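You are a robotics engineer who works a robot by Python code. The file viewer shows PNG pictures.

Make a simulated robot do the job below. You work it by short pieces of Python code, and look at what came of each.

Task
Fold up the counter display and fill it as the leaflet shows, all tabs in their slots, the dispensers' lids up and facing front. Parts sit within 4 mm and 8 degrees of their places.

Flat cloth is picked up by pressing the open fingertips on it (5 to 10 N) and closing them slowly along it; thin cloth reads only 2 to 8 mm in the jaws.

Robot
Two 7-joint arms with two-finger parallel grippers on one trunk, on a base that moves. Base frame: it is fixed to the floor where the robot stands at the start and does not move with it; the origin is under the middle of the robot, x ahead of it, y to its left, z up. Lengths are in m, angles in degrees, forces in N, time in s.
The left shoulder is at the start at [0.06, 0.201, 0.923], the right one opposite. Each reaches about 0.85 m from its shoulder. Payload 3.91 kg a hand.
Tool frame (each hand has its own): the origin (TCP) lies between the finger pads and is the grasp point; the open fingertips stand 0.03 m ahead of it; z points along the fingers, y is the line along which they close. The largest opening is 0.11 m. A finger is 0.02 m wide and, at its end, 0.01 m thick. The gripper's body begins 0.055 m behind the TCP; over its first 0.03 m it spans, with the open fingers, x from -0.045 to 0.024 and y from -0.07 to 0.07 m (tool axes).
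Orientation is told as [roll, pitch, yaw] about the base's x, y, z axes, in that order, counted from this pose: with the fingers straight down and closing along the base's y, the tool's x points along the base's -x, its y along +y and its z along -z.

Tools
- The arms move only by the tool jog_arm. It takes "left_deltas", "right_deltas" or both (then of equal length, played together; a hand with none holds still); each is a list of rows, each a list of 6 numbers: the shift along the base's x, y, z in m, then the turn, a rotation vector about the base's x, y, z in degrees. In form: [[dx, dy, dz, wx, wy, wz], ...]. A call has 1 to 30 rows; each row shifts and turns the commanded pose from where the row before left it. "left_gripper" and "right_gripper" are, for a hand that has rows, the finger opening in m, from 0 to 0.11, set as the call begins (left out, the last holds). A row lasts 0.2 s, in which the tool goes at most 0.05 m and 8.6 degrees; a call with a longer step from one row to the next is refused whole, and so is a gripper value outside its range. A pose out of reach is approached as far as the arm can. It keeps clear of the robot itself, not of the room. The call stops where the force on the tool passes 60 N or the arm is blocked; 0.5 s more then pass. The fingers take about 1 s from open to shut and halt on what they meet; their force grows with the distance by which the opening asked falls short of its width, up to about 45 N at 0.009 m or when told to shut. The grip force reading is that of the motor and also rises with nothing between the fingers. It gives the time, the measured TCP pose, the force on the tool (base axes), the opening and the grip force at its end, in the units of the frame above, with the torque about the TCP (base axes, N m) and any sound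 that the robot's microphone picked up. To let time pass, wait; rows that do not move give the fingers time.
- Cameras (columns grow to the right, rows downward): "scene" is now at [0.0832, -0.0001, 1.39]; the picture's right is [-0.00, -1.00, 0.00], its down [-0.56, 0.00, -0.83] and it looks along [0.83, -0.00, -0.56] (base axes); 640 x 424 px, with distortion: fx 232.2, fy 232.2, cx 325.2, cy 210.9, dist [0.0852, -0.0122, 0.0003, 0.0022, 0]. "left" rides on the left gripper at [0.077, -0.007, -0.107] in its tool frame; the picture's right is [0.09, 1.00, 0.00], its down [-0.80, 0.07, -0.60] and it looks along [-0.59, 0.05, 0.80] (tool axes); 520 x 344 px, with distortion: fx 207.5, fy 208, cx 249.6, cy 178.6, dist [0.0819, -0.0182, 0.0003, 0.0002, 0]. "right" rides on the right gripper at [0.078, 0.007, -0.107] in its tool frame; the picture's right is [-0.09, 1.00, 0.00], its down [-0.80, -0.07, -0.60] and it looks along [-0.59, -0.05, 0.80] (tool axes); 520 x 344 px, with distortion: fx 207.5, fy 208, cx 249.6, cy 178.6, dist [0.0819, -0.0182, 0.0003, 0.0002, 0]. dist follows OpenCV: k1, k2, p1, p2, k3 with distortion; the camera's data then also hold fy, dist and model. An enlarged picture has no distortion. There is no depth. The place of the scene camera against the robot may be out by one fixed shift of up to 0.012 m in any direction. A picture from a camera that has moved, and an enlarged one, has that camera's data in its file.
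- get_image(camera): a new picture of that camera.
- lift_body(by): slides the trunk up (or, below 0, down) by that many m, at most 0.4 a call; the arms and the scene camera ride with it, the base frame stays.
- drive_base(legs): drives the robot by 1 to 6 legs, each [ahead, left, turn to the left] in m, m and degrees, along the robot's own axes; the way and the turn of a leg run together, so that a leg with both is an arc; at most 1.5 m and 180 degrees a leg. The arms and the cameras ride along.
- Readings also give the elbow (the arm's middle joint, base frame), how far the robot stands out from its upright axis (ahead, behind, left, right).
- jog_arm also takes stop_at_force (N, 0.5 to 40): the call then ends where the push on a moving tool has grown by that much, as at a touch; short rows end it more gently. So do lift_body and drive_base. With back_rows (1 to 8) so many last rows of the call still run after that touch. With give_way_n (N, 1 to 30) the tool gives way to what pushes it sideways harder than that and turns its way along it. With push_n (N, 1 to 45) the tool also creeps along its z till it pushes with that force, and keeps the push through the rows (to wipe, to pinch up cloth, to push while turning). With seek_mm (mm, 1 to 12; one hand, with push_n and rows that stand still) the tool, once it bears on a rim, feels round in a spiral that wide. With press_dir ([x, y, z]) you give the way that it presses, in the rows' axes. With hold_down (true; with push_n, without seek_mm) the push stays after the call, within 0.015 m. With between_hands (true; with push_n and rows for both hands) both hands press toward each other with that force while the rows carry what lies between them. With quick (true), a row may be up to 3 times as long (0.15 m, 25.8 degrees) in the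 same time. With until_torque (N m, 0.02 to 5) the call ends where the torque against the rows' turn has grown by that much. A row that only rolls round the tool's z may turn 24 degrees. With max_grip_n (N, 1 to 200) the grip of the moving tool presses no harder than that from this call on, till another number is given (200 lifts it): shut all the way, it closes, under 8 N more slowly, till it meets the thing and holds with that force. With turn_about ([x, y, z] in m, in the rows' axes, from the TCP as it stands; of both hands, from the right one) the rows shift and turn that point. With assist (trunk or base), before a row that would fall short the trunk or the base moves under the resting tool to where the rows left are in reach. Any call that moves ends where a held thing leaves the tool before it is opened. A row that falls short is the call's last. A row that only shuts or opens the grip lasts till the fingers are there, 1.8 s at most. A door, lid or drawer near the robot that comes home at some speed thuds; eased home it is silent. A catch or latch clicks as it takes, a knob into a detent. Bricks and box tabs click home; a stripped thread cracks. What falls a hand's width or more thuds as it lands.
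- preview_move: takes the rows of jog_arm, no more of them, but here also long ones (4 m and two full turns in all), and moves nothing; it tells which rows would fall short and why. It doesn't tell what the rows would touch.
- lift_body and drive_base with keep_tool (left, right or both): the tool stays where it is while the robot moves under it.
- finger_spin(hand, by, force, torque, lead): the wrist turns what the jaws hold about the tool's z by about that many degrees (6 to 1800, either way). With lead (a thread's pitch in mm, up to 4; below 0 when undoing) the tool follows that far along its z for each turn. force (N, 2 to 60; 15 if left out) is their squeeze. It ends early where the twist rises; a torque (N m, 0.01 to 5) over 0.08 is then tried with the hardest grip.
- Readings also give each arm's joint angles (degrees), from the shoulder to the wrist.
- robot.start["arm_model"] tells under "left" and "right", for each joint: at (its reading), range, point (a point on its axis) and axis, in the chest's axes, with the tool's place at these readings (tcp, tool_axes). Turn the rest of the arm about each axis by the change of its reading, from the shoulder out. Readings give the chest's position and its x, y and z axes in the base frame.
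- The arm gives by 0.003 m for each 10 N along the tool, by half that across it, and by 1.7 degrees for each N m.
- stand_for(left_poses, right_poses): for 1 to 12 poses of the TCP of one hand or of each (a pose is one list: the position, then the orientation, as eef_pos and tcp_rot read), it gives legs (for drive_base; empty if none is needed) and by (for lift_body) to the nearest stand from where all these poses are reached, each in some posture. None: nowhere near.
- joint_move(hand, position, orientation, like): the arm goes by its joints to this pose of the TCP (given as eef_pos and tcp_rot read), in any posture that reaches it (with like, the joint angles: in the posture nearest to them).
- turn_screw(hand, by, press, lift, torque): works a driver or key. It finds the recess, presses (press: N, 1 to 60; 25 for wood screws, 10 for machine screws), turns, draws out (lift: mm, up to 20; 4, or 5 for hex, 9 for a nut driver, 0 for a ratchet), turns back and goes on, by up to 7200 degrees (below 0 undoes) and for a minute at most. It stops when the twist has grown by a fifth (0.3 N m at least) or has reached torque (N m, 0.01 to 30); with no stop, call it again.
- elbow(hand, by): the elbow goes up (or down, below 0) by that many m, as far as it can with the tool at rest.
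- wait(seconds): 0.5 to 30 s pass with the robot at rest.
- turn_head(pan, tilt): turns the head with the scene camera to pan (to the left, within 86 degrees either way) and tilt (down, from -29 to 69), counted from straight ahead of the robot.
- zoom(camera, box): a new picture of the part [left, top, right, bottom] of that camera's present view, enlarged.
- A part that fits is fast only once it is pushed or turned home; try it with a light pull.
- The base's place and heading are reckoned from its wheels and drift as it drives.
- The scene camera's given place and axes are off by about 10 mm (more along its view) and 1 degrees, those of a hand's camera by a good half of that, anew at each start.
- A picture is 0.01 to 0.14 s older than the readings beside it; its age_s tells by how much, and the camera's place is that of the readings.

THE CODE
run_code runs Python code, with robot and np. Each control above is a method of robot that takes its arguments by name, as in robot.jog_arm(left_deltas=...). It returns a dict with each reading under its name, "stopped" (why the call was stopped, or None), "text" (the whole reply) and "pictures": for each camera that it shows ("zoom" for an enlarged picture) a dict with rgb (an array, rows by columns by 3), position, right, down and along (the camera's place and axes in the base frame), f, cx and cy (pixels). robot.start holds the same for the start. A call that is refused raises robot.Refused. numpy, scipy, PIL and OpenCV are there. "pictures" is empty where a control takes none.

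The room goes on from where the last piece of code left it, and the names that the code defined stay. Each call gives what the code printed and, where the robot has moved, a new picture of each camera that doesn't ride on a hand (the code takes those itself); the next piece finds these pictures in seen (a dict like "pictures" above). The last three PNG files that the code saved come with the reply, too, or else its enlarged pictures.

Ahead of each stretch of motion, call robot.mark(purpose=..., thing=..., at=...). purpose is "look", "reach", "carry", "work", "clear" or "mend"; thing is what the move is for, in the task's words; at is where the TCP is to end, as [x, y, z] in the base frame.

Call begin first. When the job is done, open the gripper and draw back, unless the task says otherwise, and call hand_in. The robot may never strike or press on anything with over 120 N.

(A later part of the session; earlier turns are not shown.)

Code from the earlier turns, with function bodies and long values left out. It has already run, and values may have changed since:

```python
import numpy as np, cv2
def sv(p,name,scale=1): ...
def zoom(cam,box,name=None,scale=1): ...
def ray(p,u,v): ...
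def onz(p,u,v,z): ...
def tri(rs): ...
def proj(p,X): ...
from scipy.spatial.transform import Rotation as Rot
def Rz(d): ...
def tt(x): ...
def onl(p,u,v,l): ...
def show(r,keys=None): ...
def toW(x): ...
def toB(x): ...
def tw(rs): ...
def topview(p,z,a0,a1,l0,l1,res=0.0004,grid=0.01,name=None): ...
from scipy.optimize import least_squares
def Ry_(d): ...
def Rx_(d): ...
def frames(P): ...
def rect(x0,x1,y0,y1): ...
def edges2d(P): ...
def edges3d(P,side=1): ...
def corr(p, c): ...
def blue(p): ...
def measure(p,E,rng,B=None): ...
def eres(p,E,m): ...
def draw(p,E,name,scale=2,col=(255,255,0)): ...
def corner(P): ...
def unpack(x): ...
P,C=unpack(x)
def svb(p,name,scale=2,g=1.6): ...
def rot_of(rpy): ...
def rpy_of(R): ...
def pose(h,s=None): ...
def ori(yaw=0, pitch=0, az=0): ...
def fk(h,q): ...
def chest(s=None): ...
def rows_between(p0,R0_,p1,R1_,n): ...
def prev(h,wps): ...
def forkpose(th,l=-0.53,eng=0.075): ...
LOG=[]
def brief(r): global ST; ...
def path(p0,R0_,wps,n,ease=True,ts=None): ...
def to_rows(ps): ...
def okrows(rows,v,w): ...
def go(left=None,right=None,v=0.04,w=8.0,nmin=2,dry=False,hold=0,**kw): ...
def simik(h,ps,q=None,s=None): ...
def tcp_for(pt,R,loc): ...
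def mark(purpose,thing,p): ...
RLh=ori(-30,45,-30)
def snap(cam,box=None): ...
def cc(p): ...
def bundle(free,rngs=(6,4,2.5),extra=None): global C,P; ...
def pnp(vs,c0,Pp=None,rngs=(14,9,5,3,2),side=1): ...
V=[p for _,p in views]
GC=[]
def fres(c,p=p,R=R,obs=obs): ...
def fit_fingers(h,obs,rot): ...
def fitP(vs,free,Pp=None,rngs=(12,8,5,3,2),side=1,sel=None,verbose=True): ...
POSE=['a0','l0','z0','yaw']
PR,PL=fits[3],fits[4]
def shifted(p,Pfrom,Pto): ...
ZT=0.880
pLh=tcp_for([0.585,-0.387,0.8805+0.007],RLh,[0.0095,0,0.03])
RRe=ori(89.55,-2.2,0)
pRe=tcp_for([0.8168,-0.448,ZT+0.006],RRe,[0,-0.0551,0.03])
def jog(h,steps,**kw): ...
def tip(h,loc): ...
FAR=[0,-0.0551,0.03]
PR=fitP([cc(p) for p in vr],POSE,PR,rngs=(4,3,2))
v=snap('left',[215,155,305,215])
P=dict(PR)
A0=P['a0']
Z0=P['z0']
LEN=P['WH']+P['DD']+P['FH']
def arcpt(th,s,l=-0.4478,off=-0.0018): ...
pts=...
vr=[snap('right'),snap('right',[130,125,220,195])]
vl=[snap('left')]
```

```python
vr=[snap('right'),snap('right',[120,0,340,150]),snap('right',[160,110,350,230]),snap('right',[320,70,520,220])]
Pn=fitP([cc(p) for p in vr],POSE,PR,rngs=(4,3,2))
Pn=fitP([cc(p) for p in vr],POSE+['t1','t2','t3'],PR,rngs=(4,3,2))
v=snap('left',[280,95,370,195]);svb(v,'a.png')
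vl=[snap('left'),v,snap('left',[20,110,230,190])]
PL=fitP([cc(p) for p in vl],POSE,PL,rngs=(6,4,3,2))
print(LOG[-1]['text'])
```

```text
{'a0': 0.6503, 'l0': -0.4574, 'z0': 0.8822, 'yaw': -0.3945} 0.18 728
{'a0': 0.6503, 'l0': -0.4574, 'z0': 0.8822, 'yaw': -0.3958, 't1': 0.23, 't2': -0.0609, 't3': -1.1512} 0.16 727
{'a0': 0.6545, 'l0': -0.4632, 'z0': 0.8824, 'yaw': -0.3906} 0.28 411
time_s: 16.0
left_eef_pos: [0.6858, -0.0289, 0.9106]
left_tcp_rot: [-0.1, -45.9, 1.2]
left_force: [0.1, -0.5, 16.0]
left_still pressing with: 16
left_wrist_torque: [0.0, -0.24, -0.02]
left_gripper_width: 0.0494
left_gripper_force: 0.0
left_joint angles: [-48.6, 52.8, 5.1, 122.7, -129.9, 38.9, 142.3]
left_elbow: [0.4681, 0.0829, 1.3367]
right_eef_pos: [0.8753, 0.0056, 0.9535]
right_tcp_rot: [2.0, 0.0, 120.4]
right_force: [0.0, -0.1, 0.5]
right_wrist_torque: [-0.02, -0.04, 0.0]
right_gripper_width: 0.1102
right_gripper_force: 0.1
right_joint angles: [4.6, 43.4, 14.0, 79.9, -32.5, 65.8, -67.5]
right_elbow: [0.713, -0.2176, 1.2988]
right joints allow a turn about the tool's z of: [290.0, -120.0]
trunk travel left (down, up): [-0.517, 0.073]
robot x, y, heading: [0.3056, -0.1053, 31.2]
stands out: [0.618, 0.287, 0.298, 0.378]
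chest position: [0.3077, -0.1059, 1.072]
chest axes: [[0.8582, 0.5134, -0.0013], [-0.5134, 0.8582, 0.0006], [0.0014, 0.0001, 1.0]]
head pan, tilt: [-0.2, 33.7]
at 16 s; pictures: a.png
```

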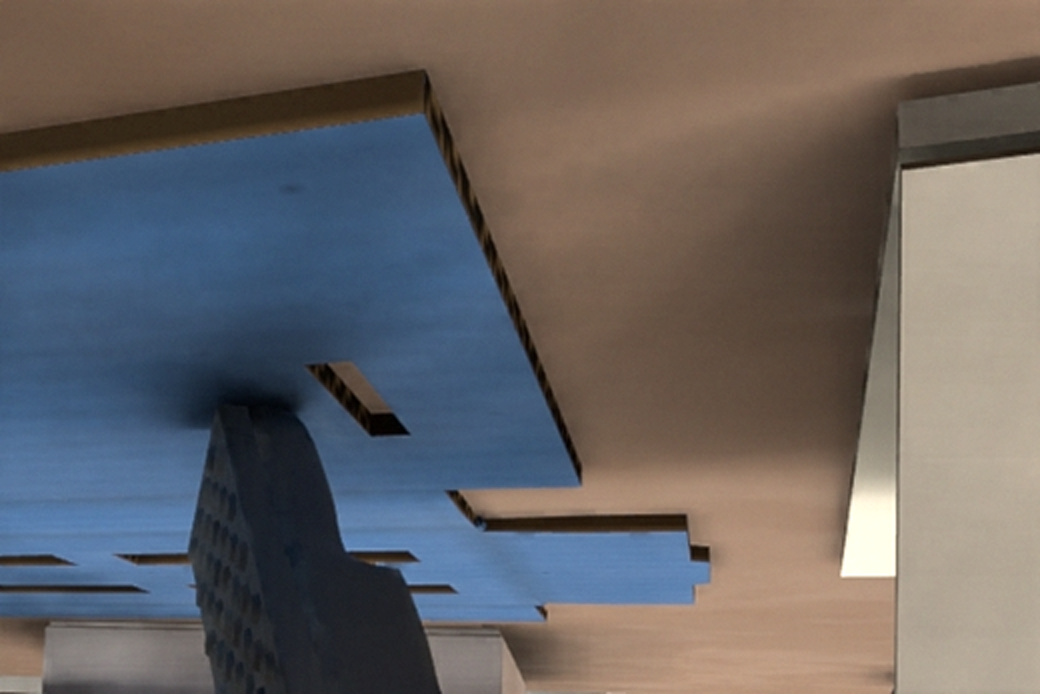

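```python
o,d=ray(cc(v),425/2,115/2);X=toB([PL['a0']-PL['BD'],PL['l0']+PL['BW']/2,PL['z0']]);dist=np.linalg.norm((X-o)[:2])
o,d2=ray(cc(v),425/2,70/2);print('thickness',dist*(d[2]/np.linalg.norm(d[:2])-d2[2]/np.linalg.norm(d2[:2])))
pRe=tcp_for([0.8168,-0.450,ZT+0.003],RRe,FAR)
mark('mend','counter display back wall',pRe+[-0.003,0,-0.003])
r=go(right=[(pRe+[-0.001,0,0.012],RRe),(pRe,RRe)],v=0.015)
r=jog('right',[[0,0,-.001]]+[[0,0,-.0006]]*8,stop_at_force=2.5)
print(tip('right',FAR))
r=jog('right',[[-.0006,0,0]]*14,stop_at_force=6)
print(tip('right',FAR))
vr=[snap('right'),snap('right',[130,125,220,195]),snap('right',[200,0,440,200])]
Pn=fitP([cc(p) for p in vr],POSE,PR,rngs=(4,3,2))
draw(cc(vr[1]),edges3d(Pn),'b.png')
v=snap('left',[280,135,370,195]);svb(v,'a.png')
```

```text
thickness 0.002864687034686345
t 17.3 stopped: None
  left [ 0.5729 -0.3779  0.9106] rpyW [ -0.1 -45.9 -29.8] F [-1.2  0.  15.2] T [-0.07 -0.21  0.02] w 0.0494 0.0 elb [ 0.444 -0.17   1.337] q [ -49.   53.    5.  123. -130.   39.  142.]
  right [ 0.7614 -0.4508  0.9165] rpyW [ 2.   0.  89.3] F [ 0.7 -0.1  0.3] T [-0.02  0.03  0.01] w 0.1102 0.1 elb [ 0.52  -0.551  1.276] q [  6.  48.  13.  79. -34.  62. -68.]
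  > right joints allow a turn about the tool's z of: [290.0, -120.0]
t 19.1 stopped: stopped in row 7 (right hand): the force on the tool changed by as much as was asked; the commanded pose now lies on the row's line, as far along as the tool got
  left [ 0.5729 -0.3779  0.9106] rpyW [ -0.1 -45.9 -29.8] F [-0.3  0.3 16.7] T [-0.07 -0.25  0.02] w 0.0494 0.0 elb [ 0.444 -0.17   1.337] q [ -49.   53.    5.  123. -130.   39.  142.]
  right [ 0.7616 -0.4529  0.9124] rpyW [ 2.   0.  89.3] F [ 0.4 -0.3  0.1] T [0.   0.02 0.01] w 0.1102 0.1 elb [ 0.518 -0.554  1.277] q [  6.  48.  13.  79. -34.  62. -68.]
  > right joints allow a turn about the tool's z of: [290.0, -120.0]
  > stopped in row 7 (right hand): the force on the tool changed by as much as was asked; the commanded pose now lies on the row's line, as far along as the tool got
[ 0.8157 -0.4535  0.8805]
t 22.4 stopped: stopped in row 14 (right hand): the force on the tool changed by as much as was asked; the commanded pose now lies on the row's line, as far along as the tool got
  left [ 0.5726 -0.378   0.9106] rpyW [ -0.1 -45.9 -29.8] F [ 0.1  1.1 16.4] T [-0.05 -0.24 -0.02] w 0.0494 0.1 elb [ 0.444 -0.17   1.337] q [ -49.   53.    5.  123. -130.   39.  142.]
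  right [ 0.7584 -0.4508  0.9122] rpyW [ 1.8 -0.1 89.3] F [-0.1 -0.4  0.4] T [ 0.01 -0.02  0.01] w 0.1102 0.1 elb [ 0.517 -0.552  1.281] q [  6.  48.  13.  80. -34.  61. -67.]
  > right joints allow a turn about the tool's z of: [290.0, -120.0]
  > stopped in row 14 (right hand): the force on the tool changed by as much as was asked; the commanded pose now lies on the row's line, as far along as the tool got
[ 0.8125 -0.4514  0.8805]
{'a0': 0.6504, 'l0': -0.4591, 'z0': 0.8817, 'yaw': -0.6418} 0.19 380
at 22 s; pictures: scene, b.png, a.png
```

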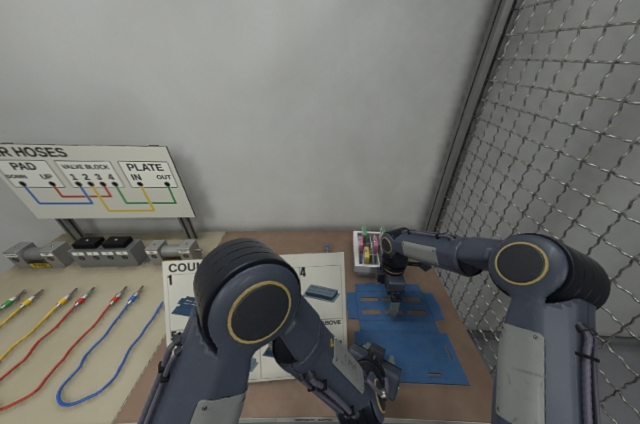

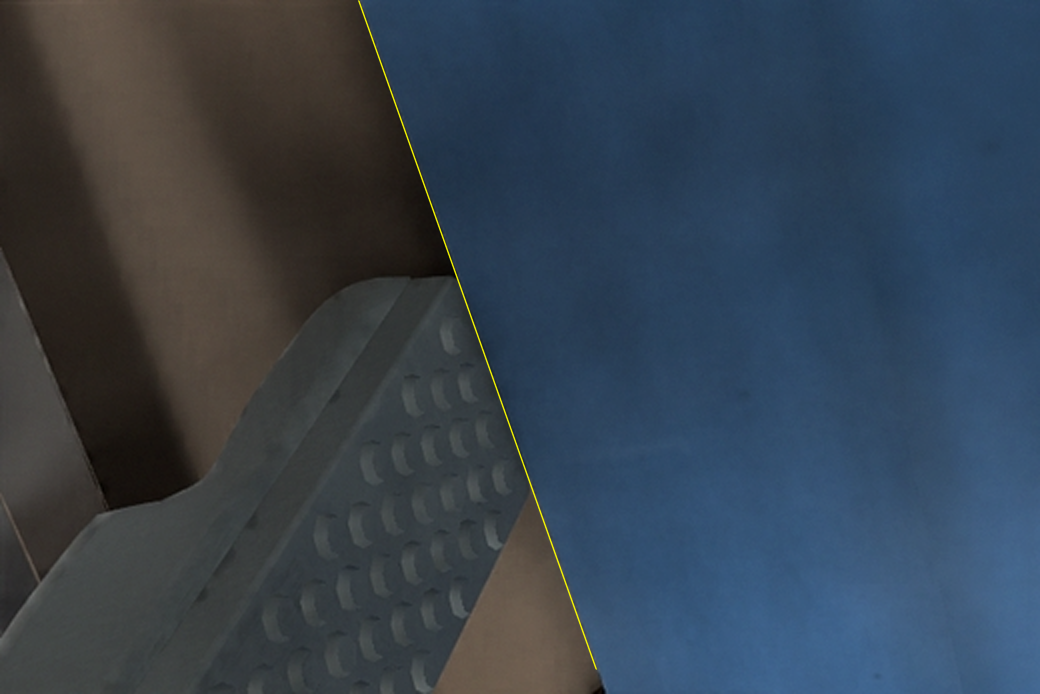

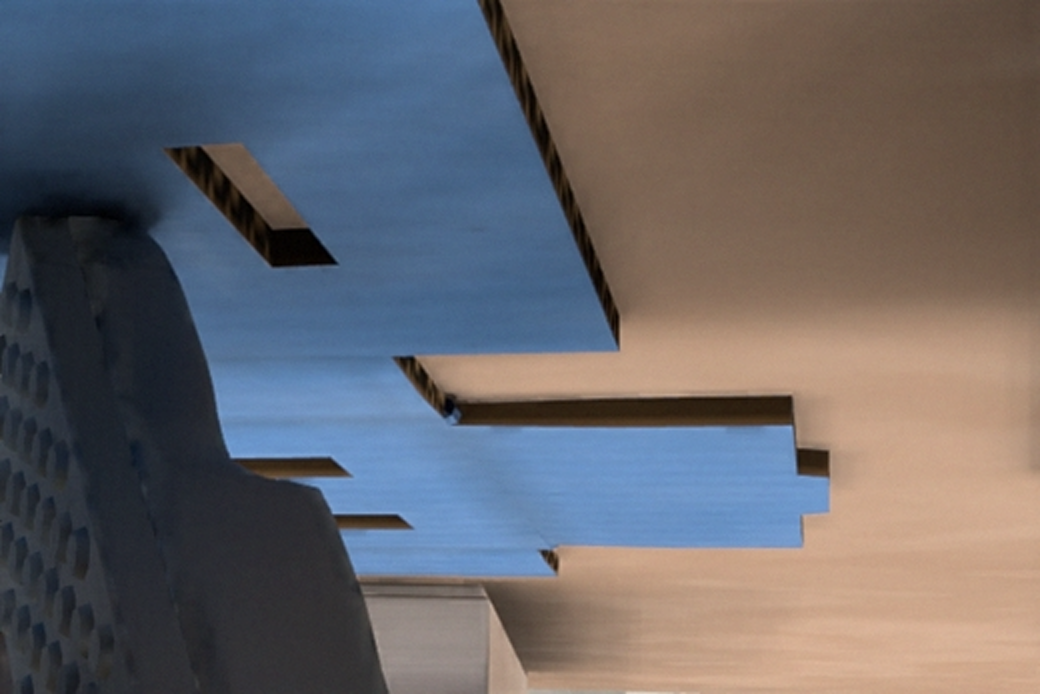

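```python
P.update({k:Pn[k] for k in POSE});A0=P['a0'];Z0=0.882
lc=tip('right',FAR)[1]
mark('work','counter display back wall',pose('right')[0]+[-0.008,0,0.04])
r=jog('right',[[-.002,0,0],[-.0015,0,0],[-.0005,0,0.0003]]);print(tip('right',FAR))
Fx=toW(r['right_force'])[0]
if 2<Fx<14:
    pts=[arcpt(t,s,lc) for t,s in[(0,.004),(0.8,.0043),(2.2,.0047),(4.2,.0051),(7,.0055),(10,.0058),(13,.006),(15,.0061)]]
    r=jog('right',list(np.diff(pts,axis=0)));print(tip('right',FAR),pts[-1])
vr=[snap('right'),snap('right',[130,125,220,195])]
sv(vr[0],'a.png',2);svb(vr[1],'b.png')
vl=[snap('left',[150,135,400,235])];sv(vl[0],'c.png',2)
```

```text
t 23.3 stopped: None
  left [ 0.5725 -0.3782  0.9106] rpyW [ -0.1 -45.9 -29.8] F [-0.1  0.4 15.8] T [-0.07 -0.21  0.  ] w 0.0494 0.0 elb [ 0.444 -0.17   1.337] q [ -49.   53.    5.  123. -130.   39.  142.]
  right [ 0.7555 -0.4505  0.9128] rpyW [ 1.6  0.1 89.6] F [ 5.7 -1.3 -0.2] T [-0.02 -0.17 -0.07] w 0.1102 0.2 elb [ 0.511 -0.556  1.279] q [  6.  47.  13.  81. -34.  60. -67.]
  > right joints allow a turn about the tool's z of: [290.0, -120.0]
[ 0.8097 -0.4509  0.8813]
t 25.7 stopped: None
  left [ 0.5722 -0.378   0.9106] rpyW [ -0.1 -45.9 -29.8] F [-0.4  0.3 15.9] T [-0.06 -0.24 -0.02] w 0.0494 0.1 elb [ 0.444 -0.17   1.337] q [ -49.   53.    5.  123. -130.   39.  142.]
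  right [ 0.746  -0.4517  0.9521] rpyW [ 2.2  0.  89.8] F [-0.2 -0.1  0.5] T [-0.    0.01  0.03] w 0.1102 0.1 elb [ 0.497 -0.552  1.301] q [  5.  43.  14.  82. -32.  65. -68.]
  > right joints allow a turn about the tool's z of: [290.0, -120.0]
[ 0.7999 -0.4518  0.92  ] [ 0.8016 -0.4514  0.9206]
at 26 s; pictures: scene, a.png, b.png, c.png
```

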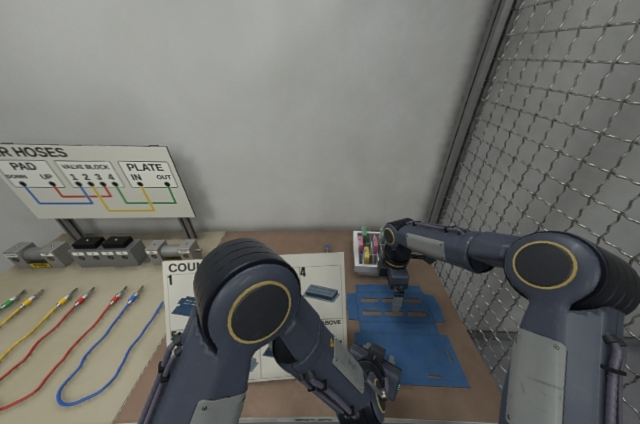

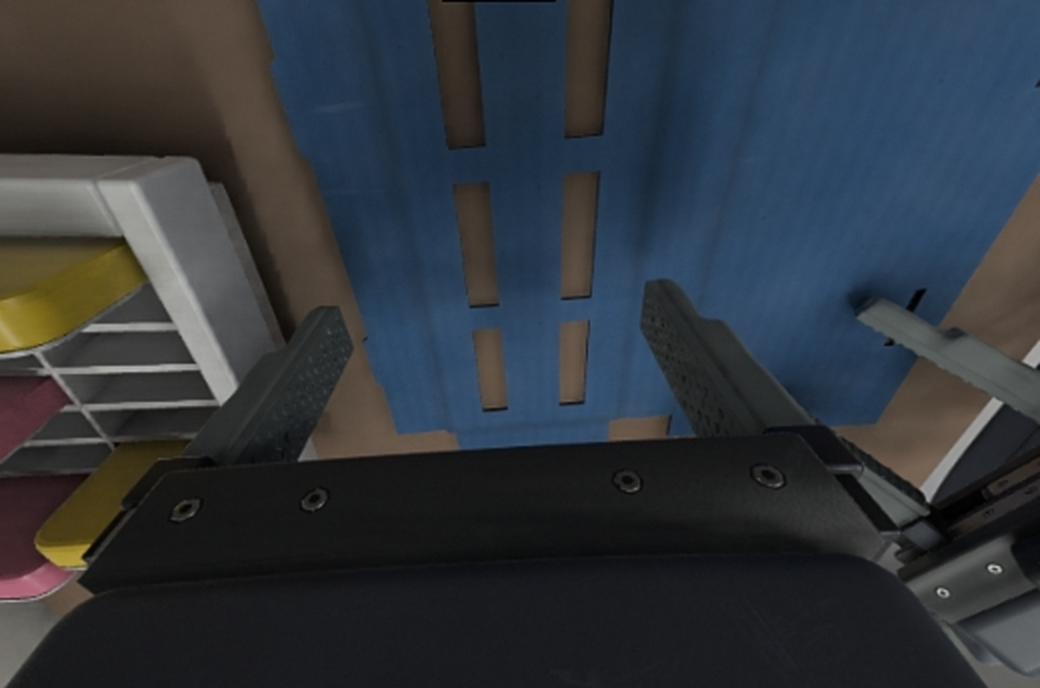

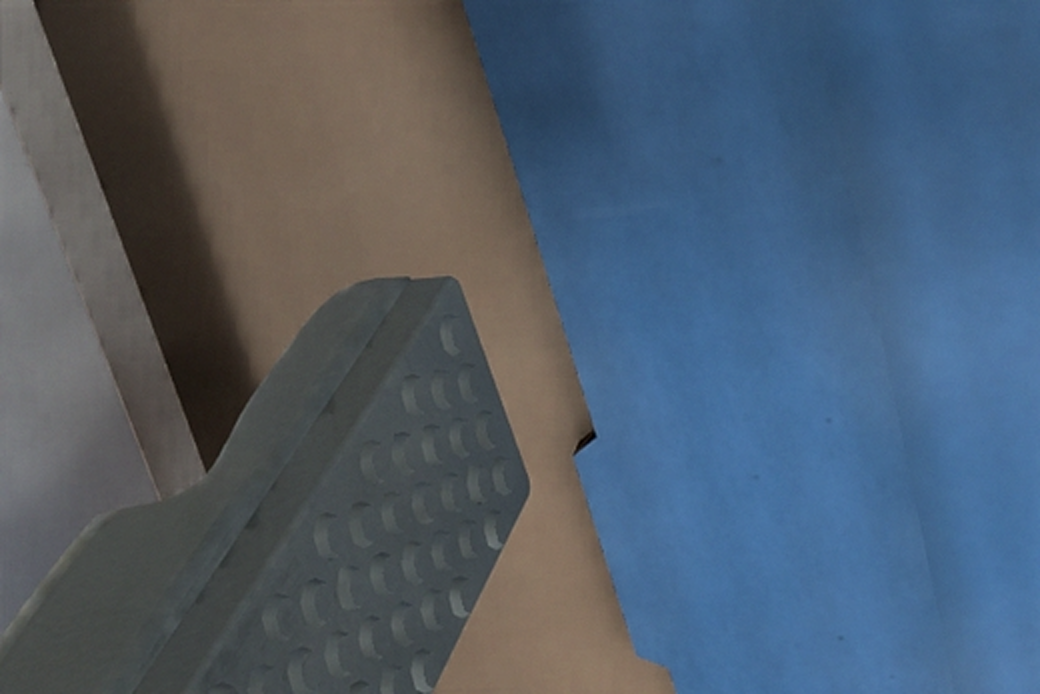

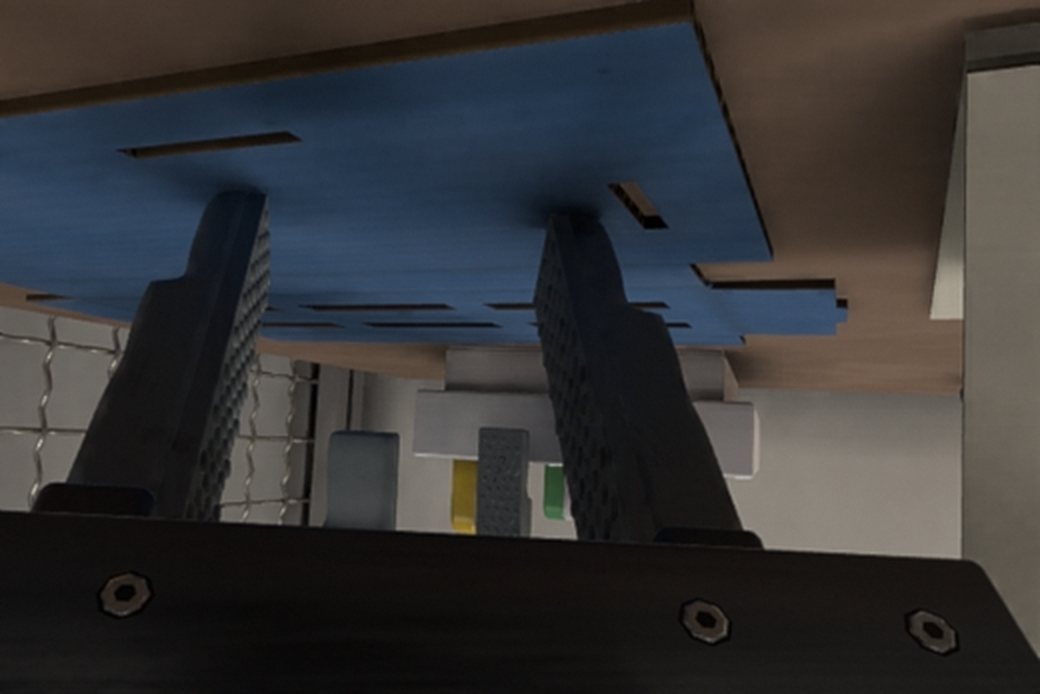

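```python
vr=[snap('right'),snap('right',[120,0,340,150]),snap('right',[160,110,350,230]),snap('right',[320,70,520,220])]
Pn=fitP([cc(p) for p in vr],POSE,Pn,rngs=(6,4,3,2))
fitP([cc(p) for p in vr],POSE+['t1','t2','t3'],Pn,rngs=(4,3,2))
vl=[snap('left'),snap('left',[280,95,370,195]),snap('left',[20,110,230,190])]
PL=fitP([cc(p) for p in vl],POSE,PL,rngs=(6,4,3,2))
s=snap('scene',[345,275,480,395]);fitP([cc(s)],['a0','l0','yaw']);svb(s,'a.png')
v=snap('left',[300,145,360,190]);svb(v,'b.png')
```

```text
{'a0': 0.6461, 'l0': -0.458, 'z0': 0.881, 'yaw': -1.0708} 0.18 714
{'a0': 0.6462, 'l0': -0.458, 'z0': 0.8811, 'yaw': -1.0712, 't1': -0.0103, 't2': 0.1365, 't3': -0.968} 0.16 714
{'a0': 0.6495, 'l0': -0.4629, 'z0': 0.8824, 'yaw': -1.1076} 0.3 421
{'a0': 0.646, 'l0': -0.4578, 'yaw': -1.1683} 0.15 307
at 26 s; pictures: a.png, b.png
```

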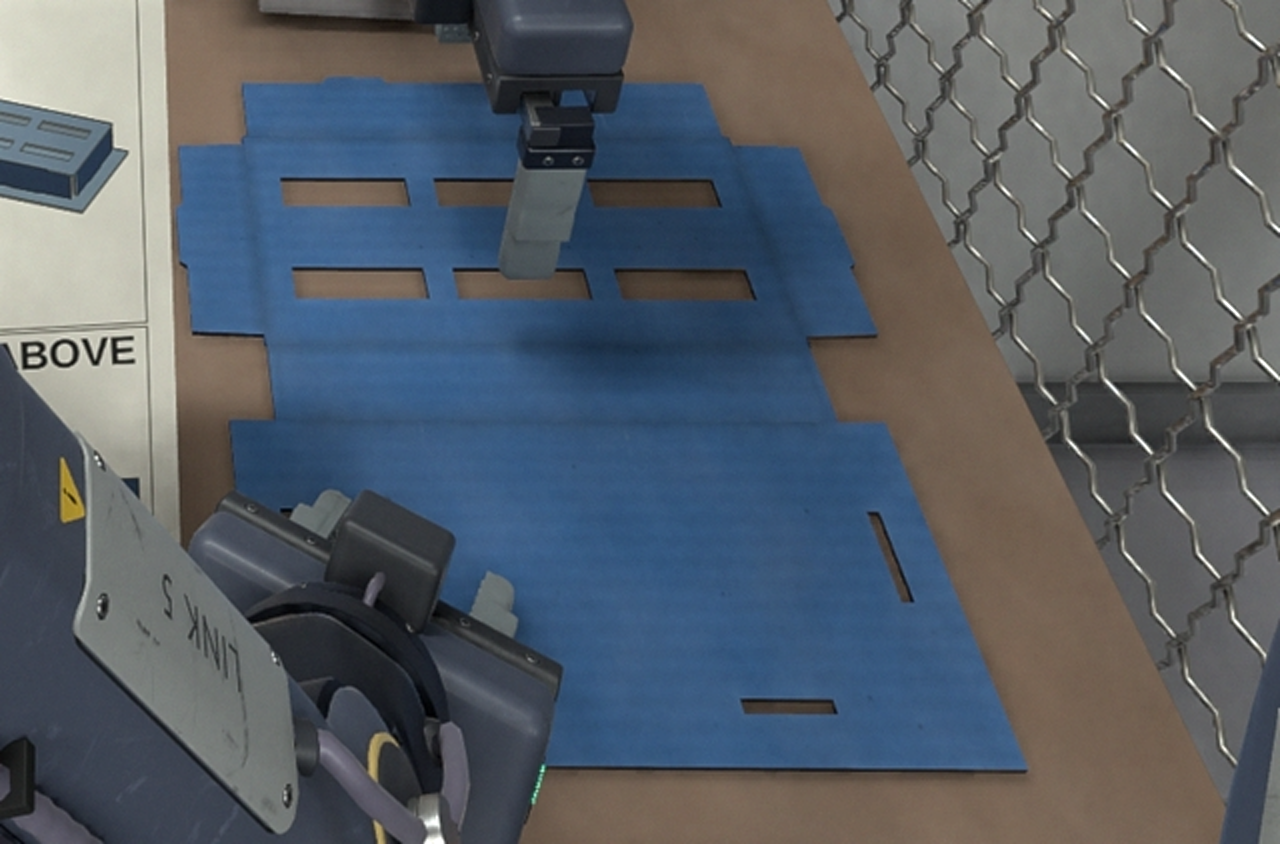

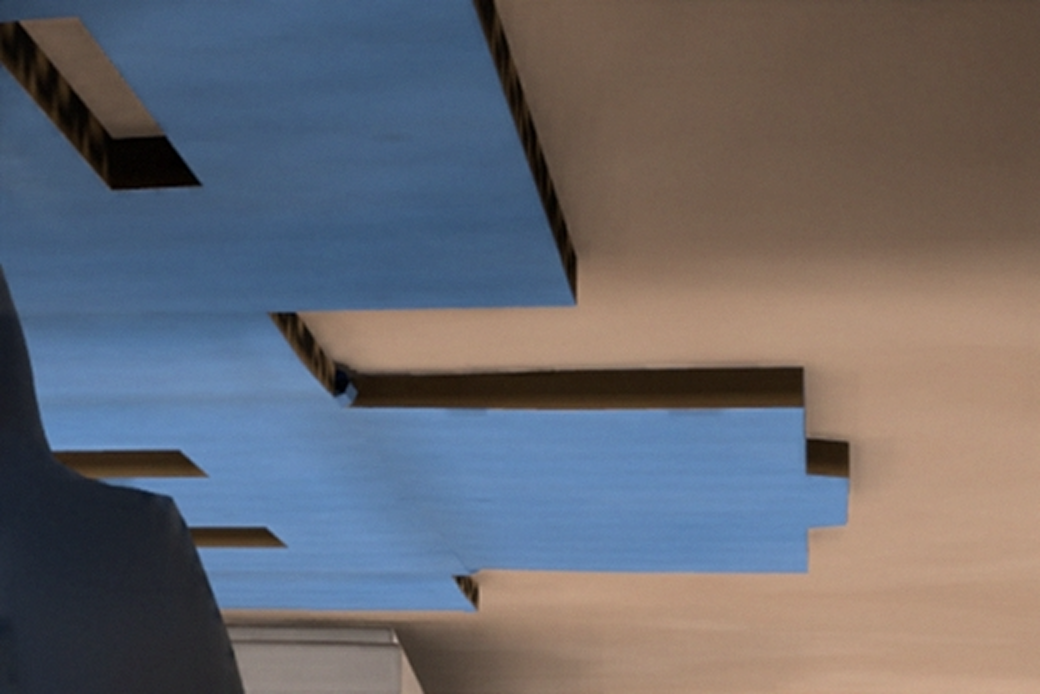

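```python
TH=0.003
P.update(a0=0.6470,l0=-0.4585,z0=0.882,yaw=-1.08)
def onblank(Pp,panel,loc):
    o,R=frames(Pp)[panel];return o+R@np.array(loc,float),R
def pinch(t1,t2,dl=-0.058,Pp=None,dz=-0.0003):
    Pp={**(Pp or P),'t1':t1,'t2':t2}
    x,R=onblank(Pp,'deck',[(Pp['h1']+Pp['h2'])/2,dl,dz]);Rt=R@ori(90)
    return tcp_for(x,Rt,[0,0,.03]),Rt
p0,Rp=pinch(0,0);print(p0)
arc=[pinch(t-min(0.35*t,12),min(0.35*t,12)) for t in np.linspace(0,84,13)]
ps=path(*pose('right'),[(p0,Rp)],6)+arc
for o in simik('right',ps)[6::2]: print(o[0].round(),o[1].round(3),o[2].round(3),round(o[3],4))
prev('right',arc);
```

```text
[ 0.7267 -0.518   0.9102]
[ 14.  41.  12.  88. -35.  55. -73.] [ 0.481 -0.589  1.295] [ 0.727 -0.518  1.115] 0.0
[ 14.  36.  11.  95. -37.  46. -70.] [ 0.461 -0.59   1.312] [ 0.698 -0.518  1.122] 0.0
[ 11.  28.   6. 109. -47.  27. -60.] [ 0.424 -0.583  1.341] [ 0.638 -0.516  1.125] 0.0
[-27.  29. -43. 121. -74.  -6. -25.] [ 0.414 -0.484  1.375] [ 0.581 -0.515  1.113] 0.0
[-44.  43. -69. 132. -41. -37. -48.] [ 0.434 -0.386  1.359] [ 0.526 -0.514  1.091] 0.0
[-40.  51. -69. 140. -25. -64. -58.] [ 0.469 -0.366  1.33 ] [ 0.479 -0.513  1.055] 0.0
[-29.  60. -60. 145. -13. -93. -64.] [ 0.525 -0.378  1.278] [ 0.442 -0.513  1.01 ] 0.0
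every row is in reach
at 26 s; pictures: scene
```

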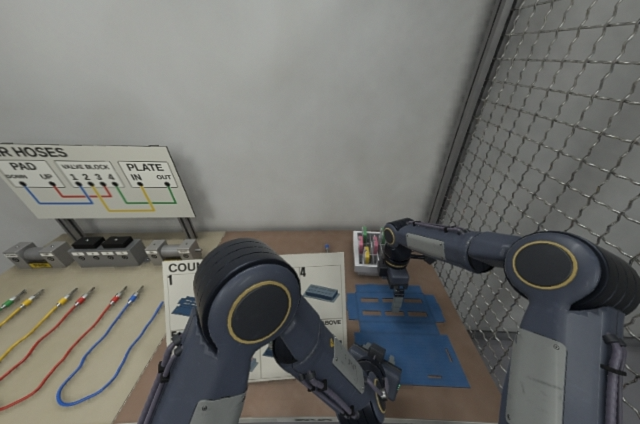

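```python
def ik_elb(h,p,R,le,q0):
    c,Rc=chest()
    def f(q):
        t,Rt,pts,_=fk(h,q);return np.r_[Rc.T@(p-c)-t,0.3*Rot.from_matrix(Rc.T@R@Rt.T).as_rotvec(),0.3*((c+Rc@pts[3])[1]-le)]
    q=least_squares(f,q0).x;return q,c+Rc@fk(h,q)[2][3]
arc=[pinch(t-min(0.35*t,12),min(0.35*t,12)) for t in np.linspace(0,84,43)]
for le in(-0.54,-0.52,-0.50):
    q,e=ik_elb('right',p0,Rp,le,[14,41,12,88,-35,55,-73]);print(le,q.round(),e)
    for o in simik('right',arc,q)[::6]: print('   ',o[0].round(),o[1].round(3))
```

```text
-0.54 [  0.  40.  -9.  88. -19.  51. -84.] [ 0.4868 -0.54    1.3134]
    [  0.  40.  -9.  88. -19.  51. -84.] [ 0.487 -0.54   1.313]
    [ -2.  33. -11. 100. -23.  34. -80.] [ 0.452 -0.543  1.34 ]
    [ -7.  28. -17. 111. -29.  17. -74.] [ 0.423 -0.537  1.359]
    [-21.  27. -35. 122. -33.  -4. -68.] [ 0.408 -0.505  1.375]
    [-30.  29. -49. 131. -25. -26. -74.] [ 0.41  -0.474  1.378]
    [-28.  34. -51. 139. -21. -50. -78.] [ 0.433 -0.464  1.367]
    [-20.  42. -47. 144. -18. -77. -80.] [ 0.481 -0.462  1.334]
    [ -11.   55.  -41.  146.  -15. -105.  -82.] [ 0.539 -0.471  1.272]
-0.52 [ -5.  41. -16.  88. -12.  50. -88.] [ 0.4893 -0.52    1.3176]
    [ -5.  41. -16.  88. -12.  50. -88.] [ 0.489 -0.52   1.318]
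    [ -7.  34. -18. 100. -15.  33. -86.] [ 0.455 -0.524  1.344]
    [-11.  28. -23. 111. -19.  16. -83.] [ 0.425 -0.524  1.362]
    [-20.  26. -33. 122. -22.  -3. -80.] [ 0.408 -0.509  1.374]
    [-24.  26. -41. 131. -18. -24. -83.] [ 0.405 -0.497  1.378]
    [-21.  30. -42. 139. -17. -48. -86.] [ 0.424 -0.495  1.368]
    [-14.  39. -40. 144. -17. -75. -86.] [ 0.472 -0.494  1.338]
    [  -5.   51.  -35.  146.  -17. -103.  -88.] [ 0.531 -0.502  1.278]
-0.5 [-10.  42. -24.  88.  -5.  49. -93.] [ 0.492 -0.5    1.32 ]
    [-10.  42. -24.  88.  -5.  49. -93.] [ 0.492 -0.5    1.32 ]
    [-13.  35. -25. 100.  -7.  33. -92.] [ 0.457 -0.506  1.346]
    [-15.  29. -28. 111. -10.  16. -91.] [ 0.427 -0.511  1.364]
    [-18.  26. -32. 122. -11.  -3. -91.] [ 0.407 -0.512  1.374]
    [-18.  24. -34. 131. -12. -23. -92.] [ 0.4   -0.516  1.376]
    [-14.  27. -33. 139. -14. -47. -92.] [ 0.417 -0.52   1.367]
    [ -7.  36. -32. 144. -17. -74. -92.] [ 0.463 -0.523  1.339]
    [   1.   49.  -29.  146.  -19. -101.  -93.] [ 0.521 -0.532  1.281]
at 26 s; pictures: none, as the robot has not moved
```

```python
mark('reach','counter display deck',p0)
r=go(right=[(p0+[0,0.012,0.03],Rp),(p0+[0,0,0.009],Rp)],v=0.02,right_gripper=0.0345)
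r=robot.elbow(hand='right',by=0.021);brief(r)
def lookR(free=POSE,Pp=None,rngs=(6,4,3,2)):
    global vr
    vr=[snap('right'),snap('right',[170,110,330,220]),snap('right',[80,60,420,220])]
    return fitP([cc(p) for p in vr],free,Pp,rngs=rngs)
Pn=lookR();draw(cc(vr[1]),edges3d(Pn),'a.png');draw(cc(vr[0]),edges3d(Pn),'b.png')
print(pinch(0,0,Pp=Pn)[0],pose('right')[0])
```

```text
t 28.1 stopped: None
  left [ 0.5725 -0.3781  0.9106] rpyW [ -0.1 -45.9 -29.8] F [ 0.4 -0.  16.2] T [-0.09 -0.2   0.01] w 0.0494 0.2 elb [ 0.444 -0.17   1.337] q [ -49.   53.    5.  123. -130.   39.  142.]
  right [ 0.7276 -0.5178  0.9193] rpyW [-0.1 -0.3 88.5] F [-0.2  0.   0.4] T [-0.04 -0.    0.01] w 0.0346 0.1 elb [ 0.48  -0.59   1.302] q [ 14.  40.  12.  88. -34.  56. -73.]
  > right joints allow a turn about the tool's z of: [300.0, -110.0]
t 29.0 stopped: None
  left [ 0.5725 -0.3781  0.9106] rpyW [ -0.1 -45.9 -29.9] F [ 0.4 -0.6 15.4] T [-0.12 -0.15 -0.04] w 0.0494 0.1 elb [ 0.444 -0.17   1.337] q [ -49.   53.    5.  123. -130.   39.  142.]
  right [ 0.7276 -0.5173  0.9197] rpyW [-0.1 -0.3 88.6] F [-0.8 -0.5 -0.4] T [-0.01  0.02 -0.02] w 0.0346 0.0 elb [ 0.479 -0.55   1.314] q [  2.  39.  -4.  88. -22.  52. -81.]
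{'a0': 0.6467, 'l0': -0.4573, 'z0': 0.8823, 'yaw': -1.0144} 0.2 484
[ 0.7265 -0.5167  0.9105] [ 0.7276 -0.5173  0.9197]
at 29 s; pictures: scene, a.png, b.png
```

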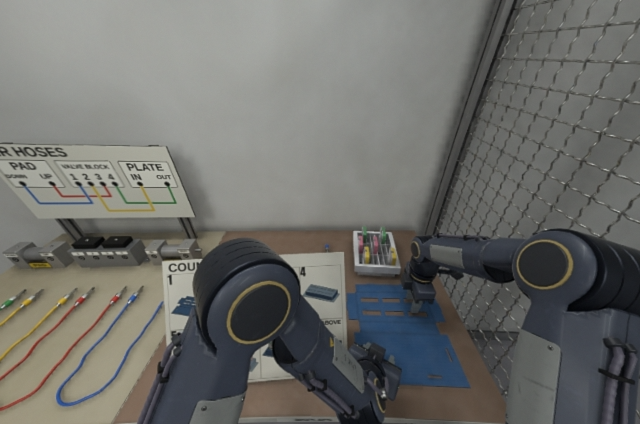

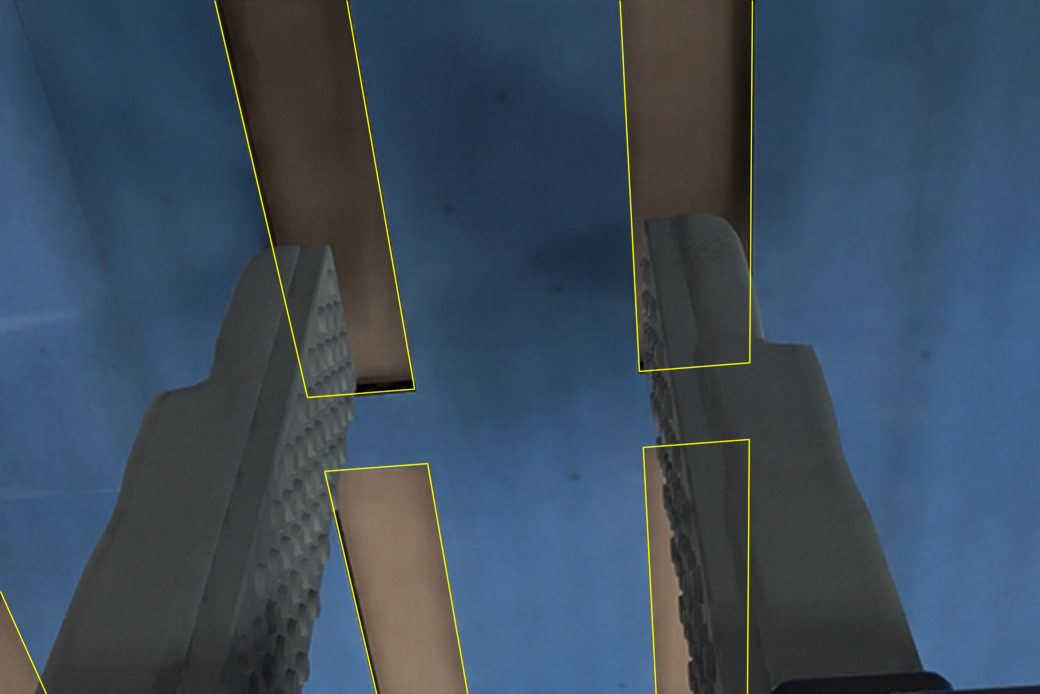

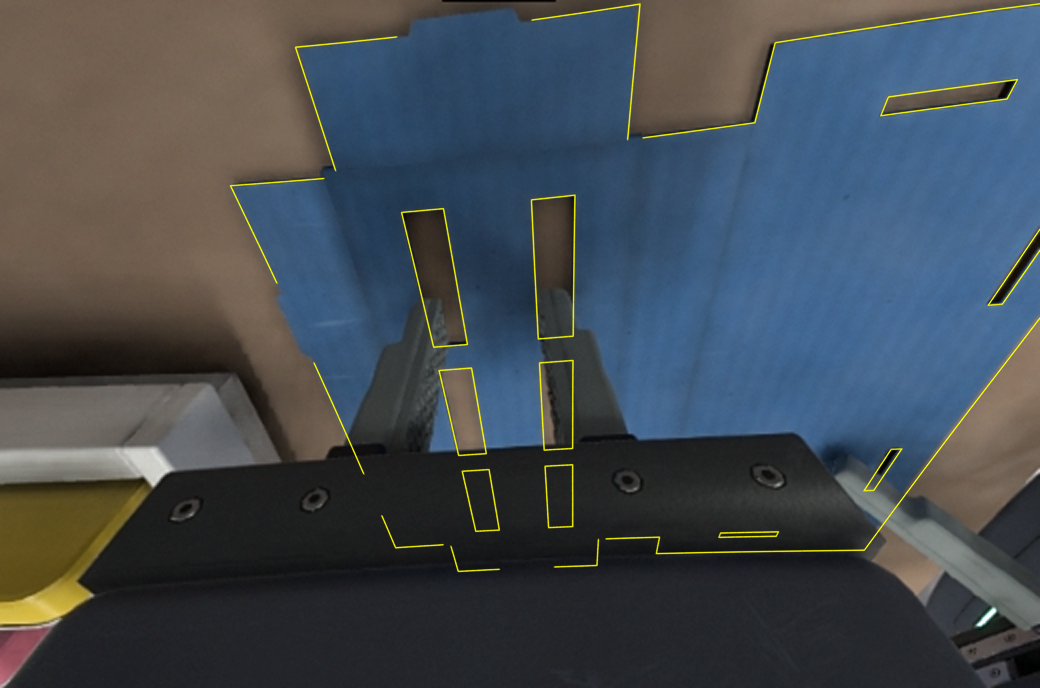

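```python
P.update({k:Pn[k] for k in POSE})
r=jog('right',[[-.0012,0,-.004,0,0,0.3],[-.0002,0,-.004],[0,0,-.002],[0,0,-.0008]])
if pose('right')[0][2]<0.9115:
    r=jog('right',[[0,0,0]],right_gripper=0.0,max_grip_n=18)
Pn=lookR();draw(cc(vr[1]),edges3d(Pn),'a.png')
v=snap('left',[150,150,230,200]);svb(v,'b.png')
```

```text
t 30.0 stopped: None
  left [ 0.5725 -0.3781  0.9106] rpyW [ -0.1 -45.9 -29.8] F [ 0.2 -0.9 15.9] T [-0.09 -0.21  0.  ] w 0.0494 0.1 elb [ 0.444 -0.17   1.337] q [ -49.   53.    5.  123. -130.   39.  142.]
  right [ 0.7252 -0.5179  0.9104] rpyW [ 0.  -0.4 89. ] F [-0.4 -1.1  1.1] T [-0.02 -0.03 -0.03] w 0.0346 0.1 elb [ 0.484 -0.548  1.312] q [  3.  40.  -4.  89. -22.  51. -82.]
  > right joints allow a turn about the tool's z of: [310.0, -110.0]
t 31.2 stopped: None
  left [ 0.5725 -0.378   0.9106] rpyW [ -0.1 -45.9 -29.8] F [ 0.4 -0.  15.3] T [-0.11 -0.24  0.01] w 0.0494 0.0 elb [ 0.444 -0.17   1.337] q [ -49.   53.    5.  123. -130.   39.  142.]
  right [ 0.7266 -0.5156  0.9104] rpyW [ 0.2 -0.1 88.9] F [-2.2  0.8  1.8] T [0.08 0.05 0.01] w 0.0283 16.5 elb [ 0.484 -0.549  1.311] q [  3.  40.  -4.  89. -22.  52. -81.]
  > left_mean force: [0.43, 0.07, 15.53]
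  > right_mean force: [-1.1, -0.25, 0.53]
  > right joints allow a turn about the tool's z of: [310.0, -110.0]
{'a0': 0.6465, 'l0': -0.4578, 'z0': 0.8829, 'yaw': -0.8908} 0.19 409
at 31 s; pictures: scene, a.png, b.png
```

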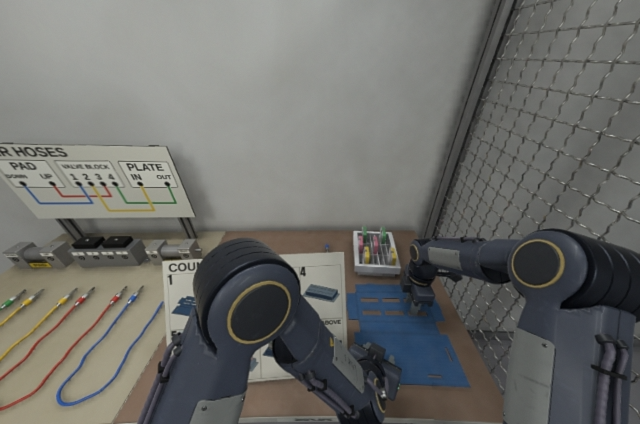

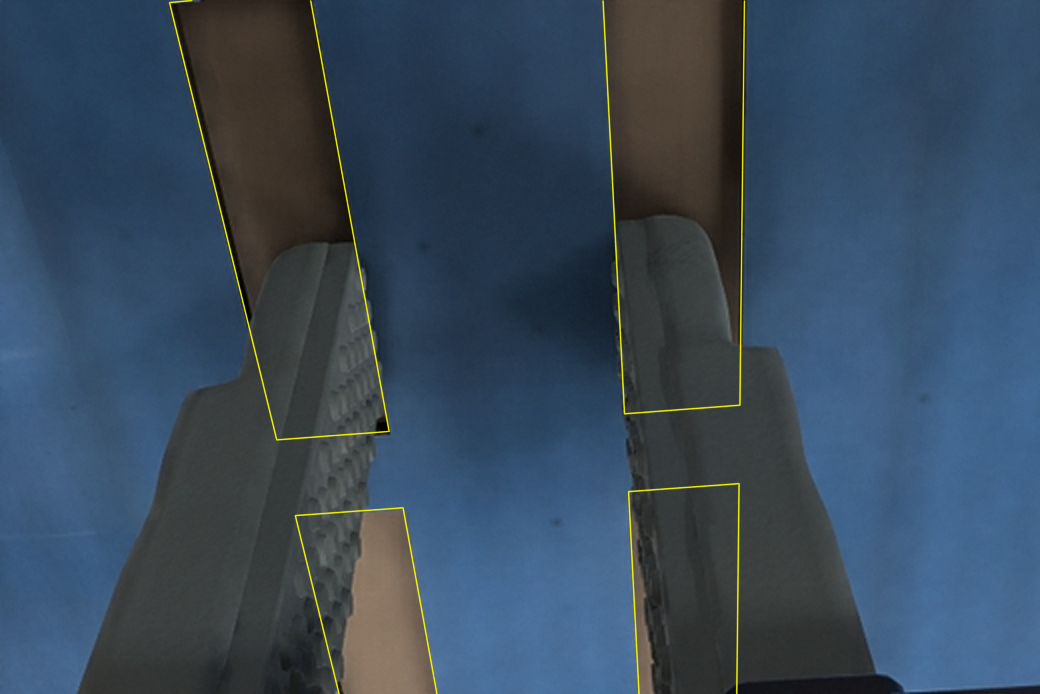

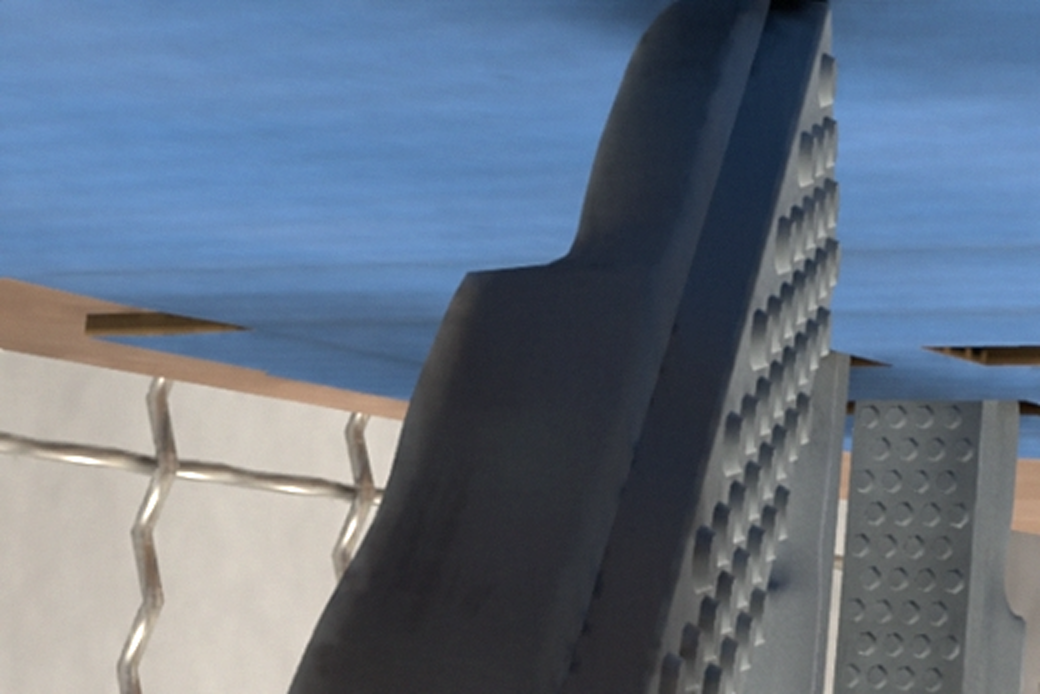

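```python
P.update({k:Pn[k] for k in POSE});P['z0']=0.883
od,Rd=frames(P)['deck'];p,R=pose('right');G=(Rd.T@(p-od),Rd.T@R)
def held(t1,t2):
    o,R=frames({**P,'t1':t1,'t2':t2})['deck'];return o+R@G[0],R@G[1]
def split(t): k=min(0.3*t,10);return t-k,k
def play(h,ps,hold=0,**kw):
    r=robot.jog_arm(**{h+'_deltas':to_rows(ps)+[[0.]*6]*hold},**kw);brief(r);return r
ts=[0,1.5,5,10,15,20,25,28.5,30]
mark('work','counter display back wall',held(*split(30))[0])
r=play('right',[held(*split(t)) for t in ts]);print(held(*split(30))[0])
Pn=lookR(['a0','l0','z0','t1','t2','t3'],{**P,'t1':21,'t2':9},rngs=(8,6,4,3,2));draw(cc(vr[1]),edges3d(Pn),'a.png');draw(cc(vr[0]),edges3d(Pn),'b.png')
sv(snap('left'),'c.png',2)
```

```text
t 33.1 stopped: None
  left [ 0.5727 -0.3779  0.9106] rpyW [ -0.1 -45.9 -29.8] F [-1.5  0.7 16.1] T [-0.1  -0.22 -0.01] w 0.0494 0.0 elb [ 0.444 -0.17   1.337] q [ -49.   53.    5.  123. -130.   39.  142.]
  right [ 0.7037 -0.515   0.9424] rpyW [-30.   -0.2  89.1] F [-0.5  1.9 -1.4] T [-0.07  0.03  0.04] w 0.0283 16.6 elb [ 0.41  -0.531  1.367] q [-10.  25. -21. 117. -38.   8. -65.]
  > right joints allow a turn about the tool's z of: [340.0, -140.0]
[ 0.7035 -0.5152  0.9426]
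{'a0': 0.648, 'l0': -0.4572, 'z0': 0.8818, 't1': 20.6361, 't2': 9.614, 't3': -0.9081} 0.21 389
at 33 s; pictures: scene, a.png, b.png, c.png
```

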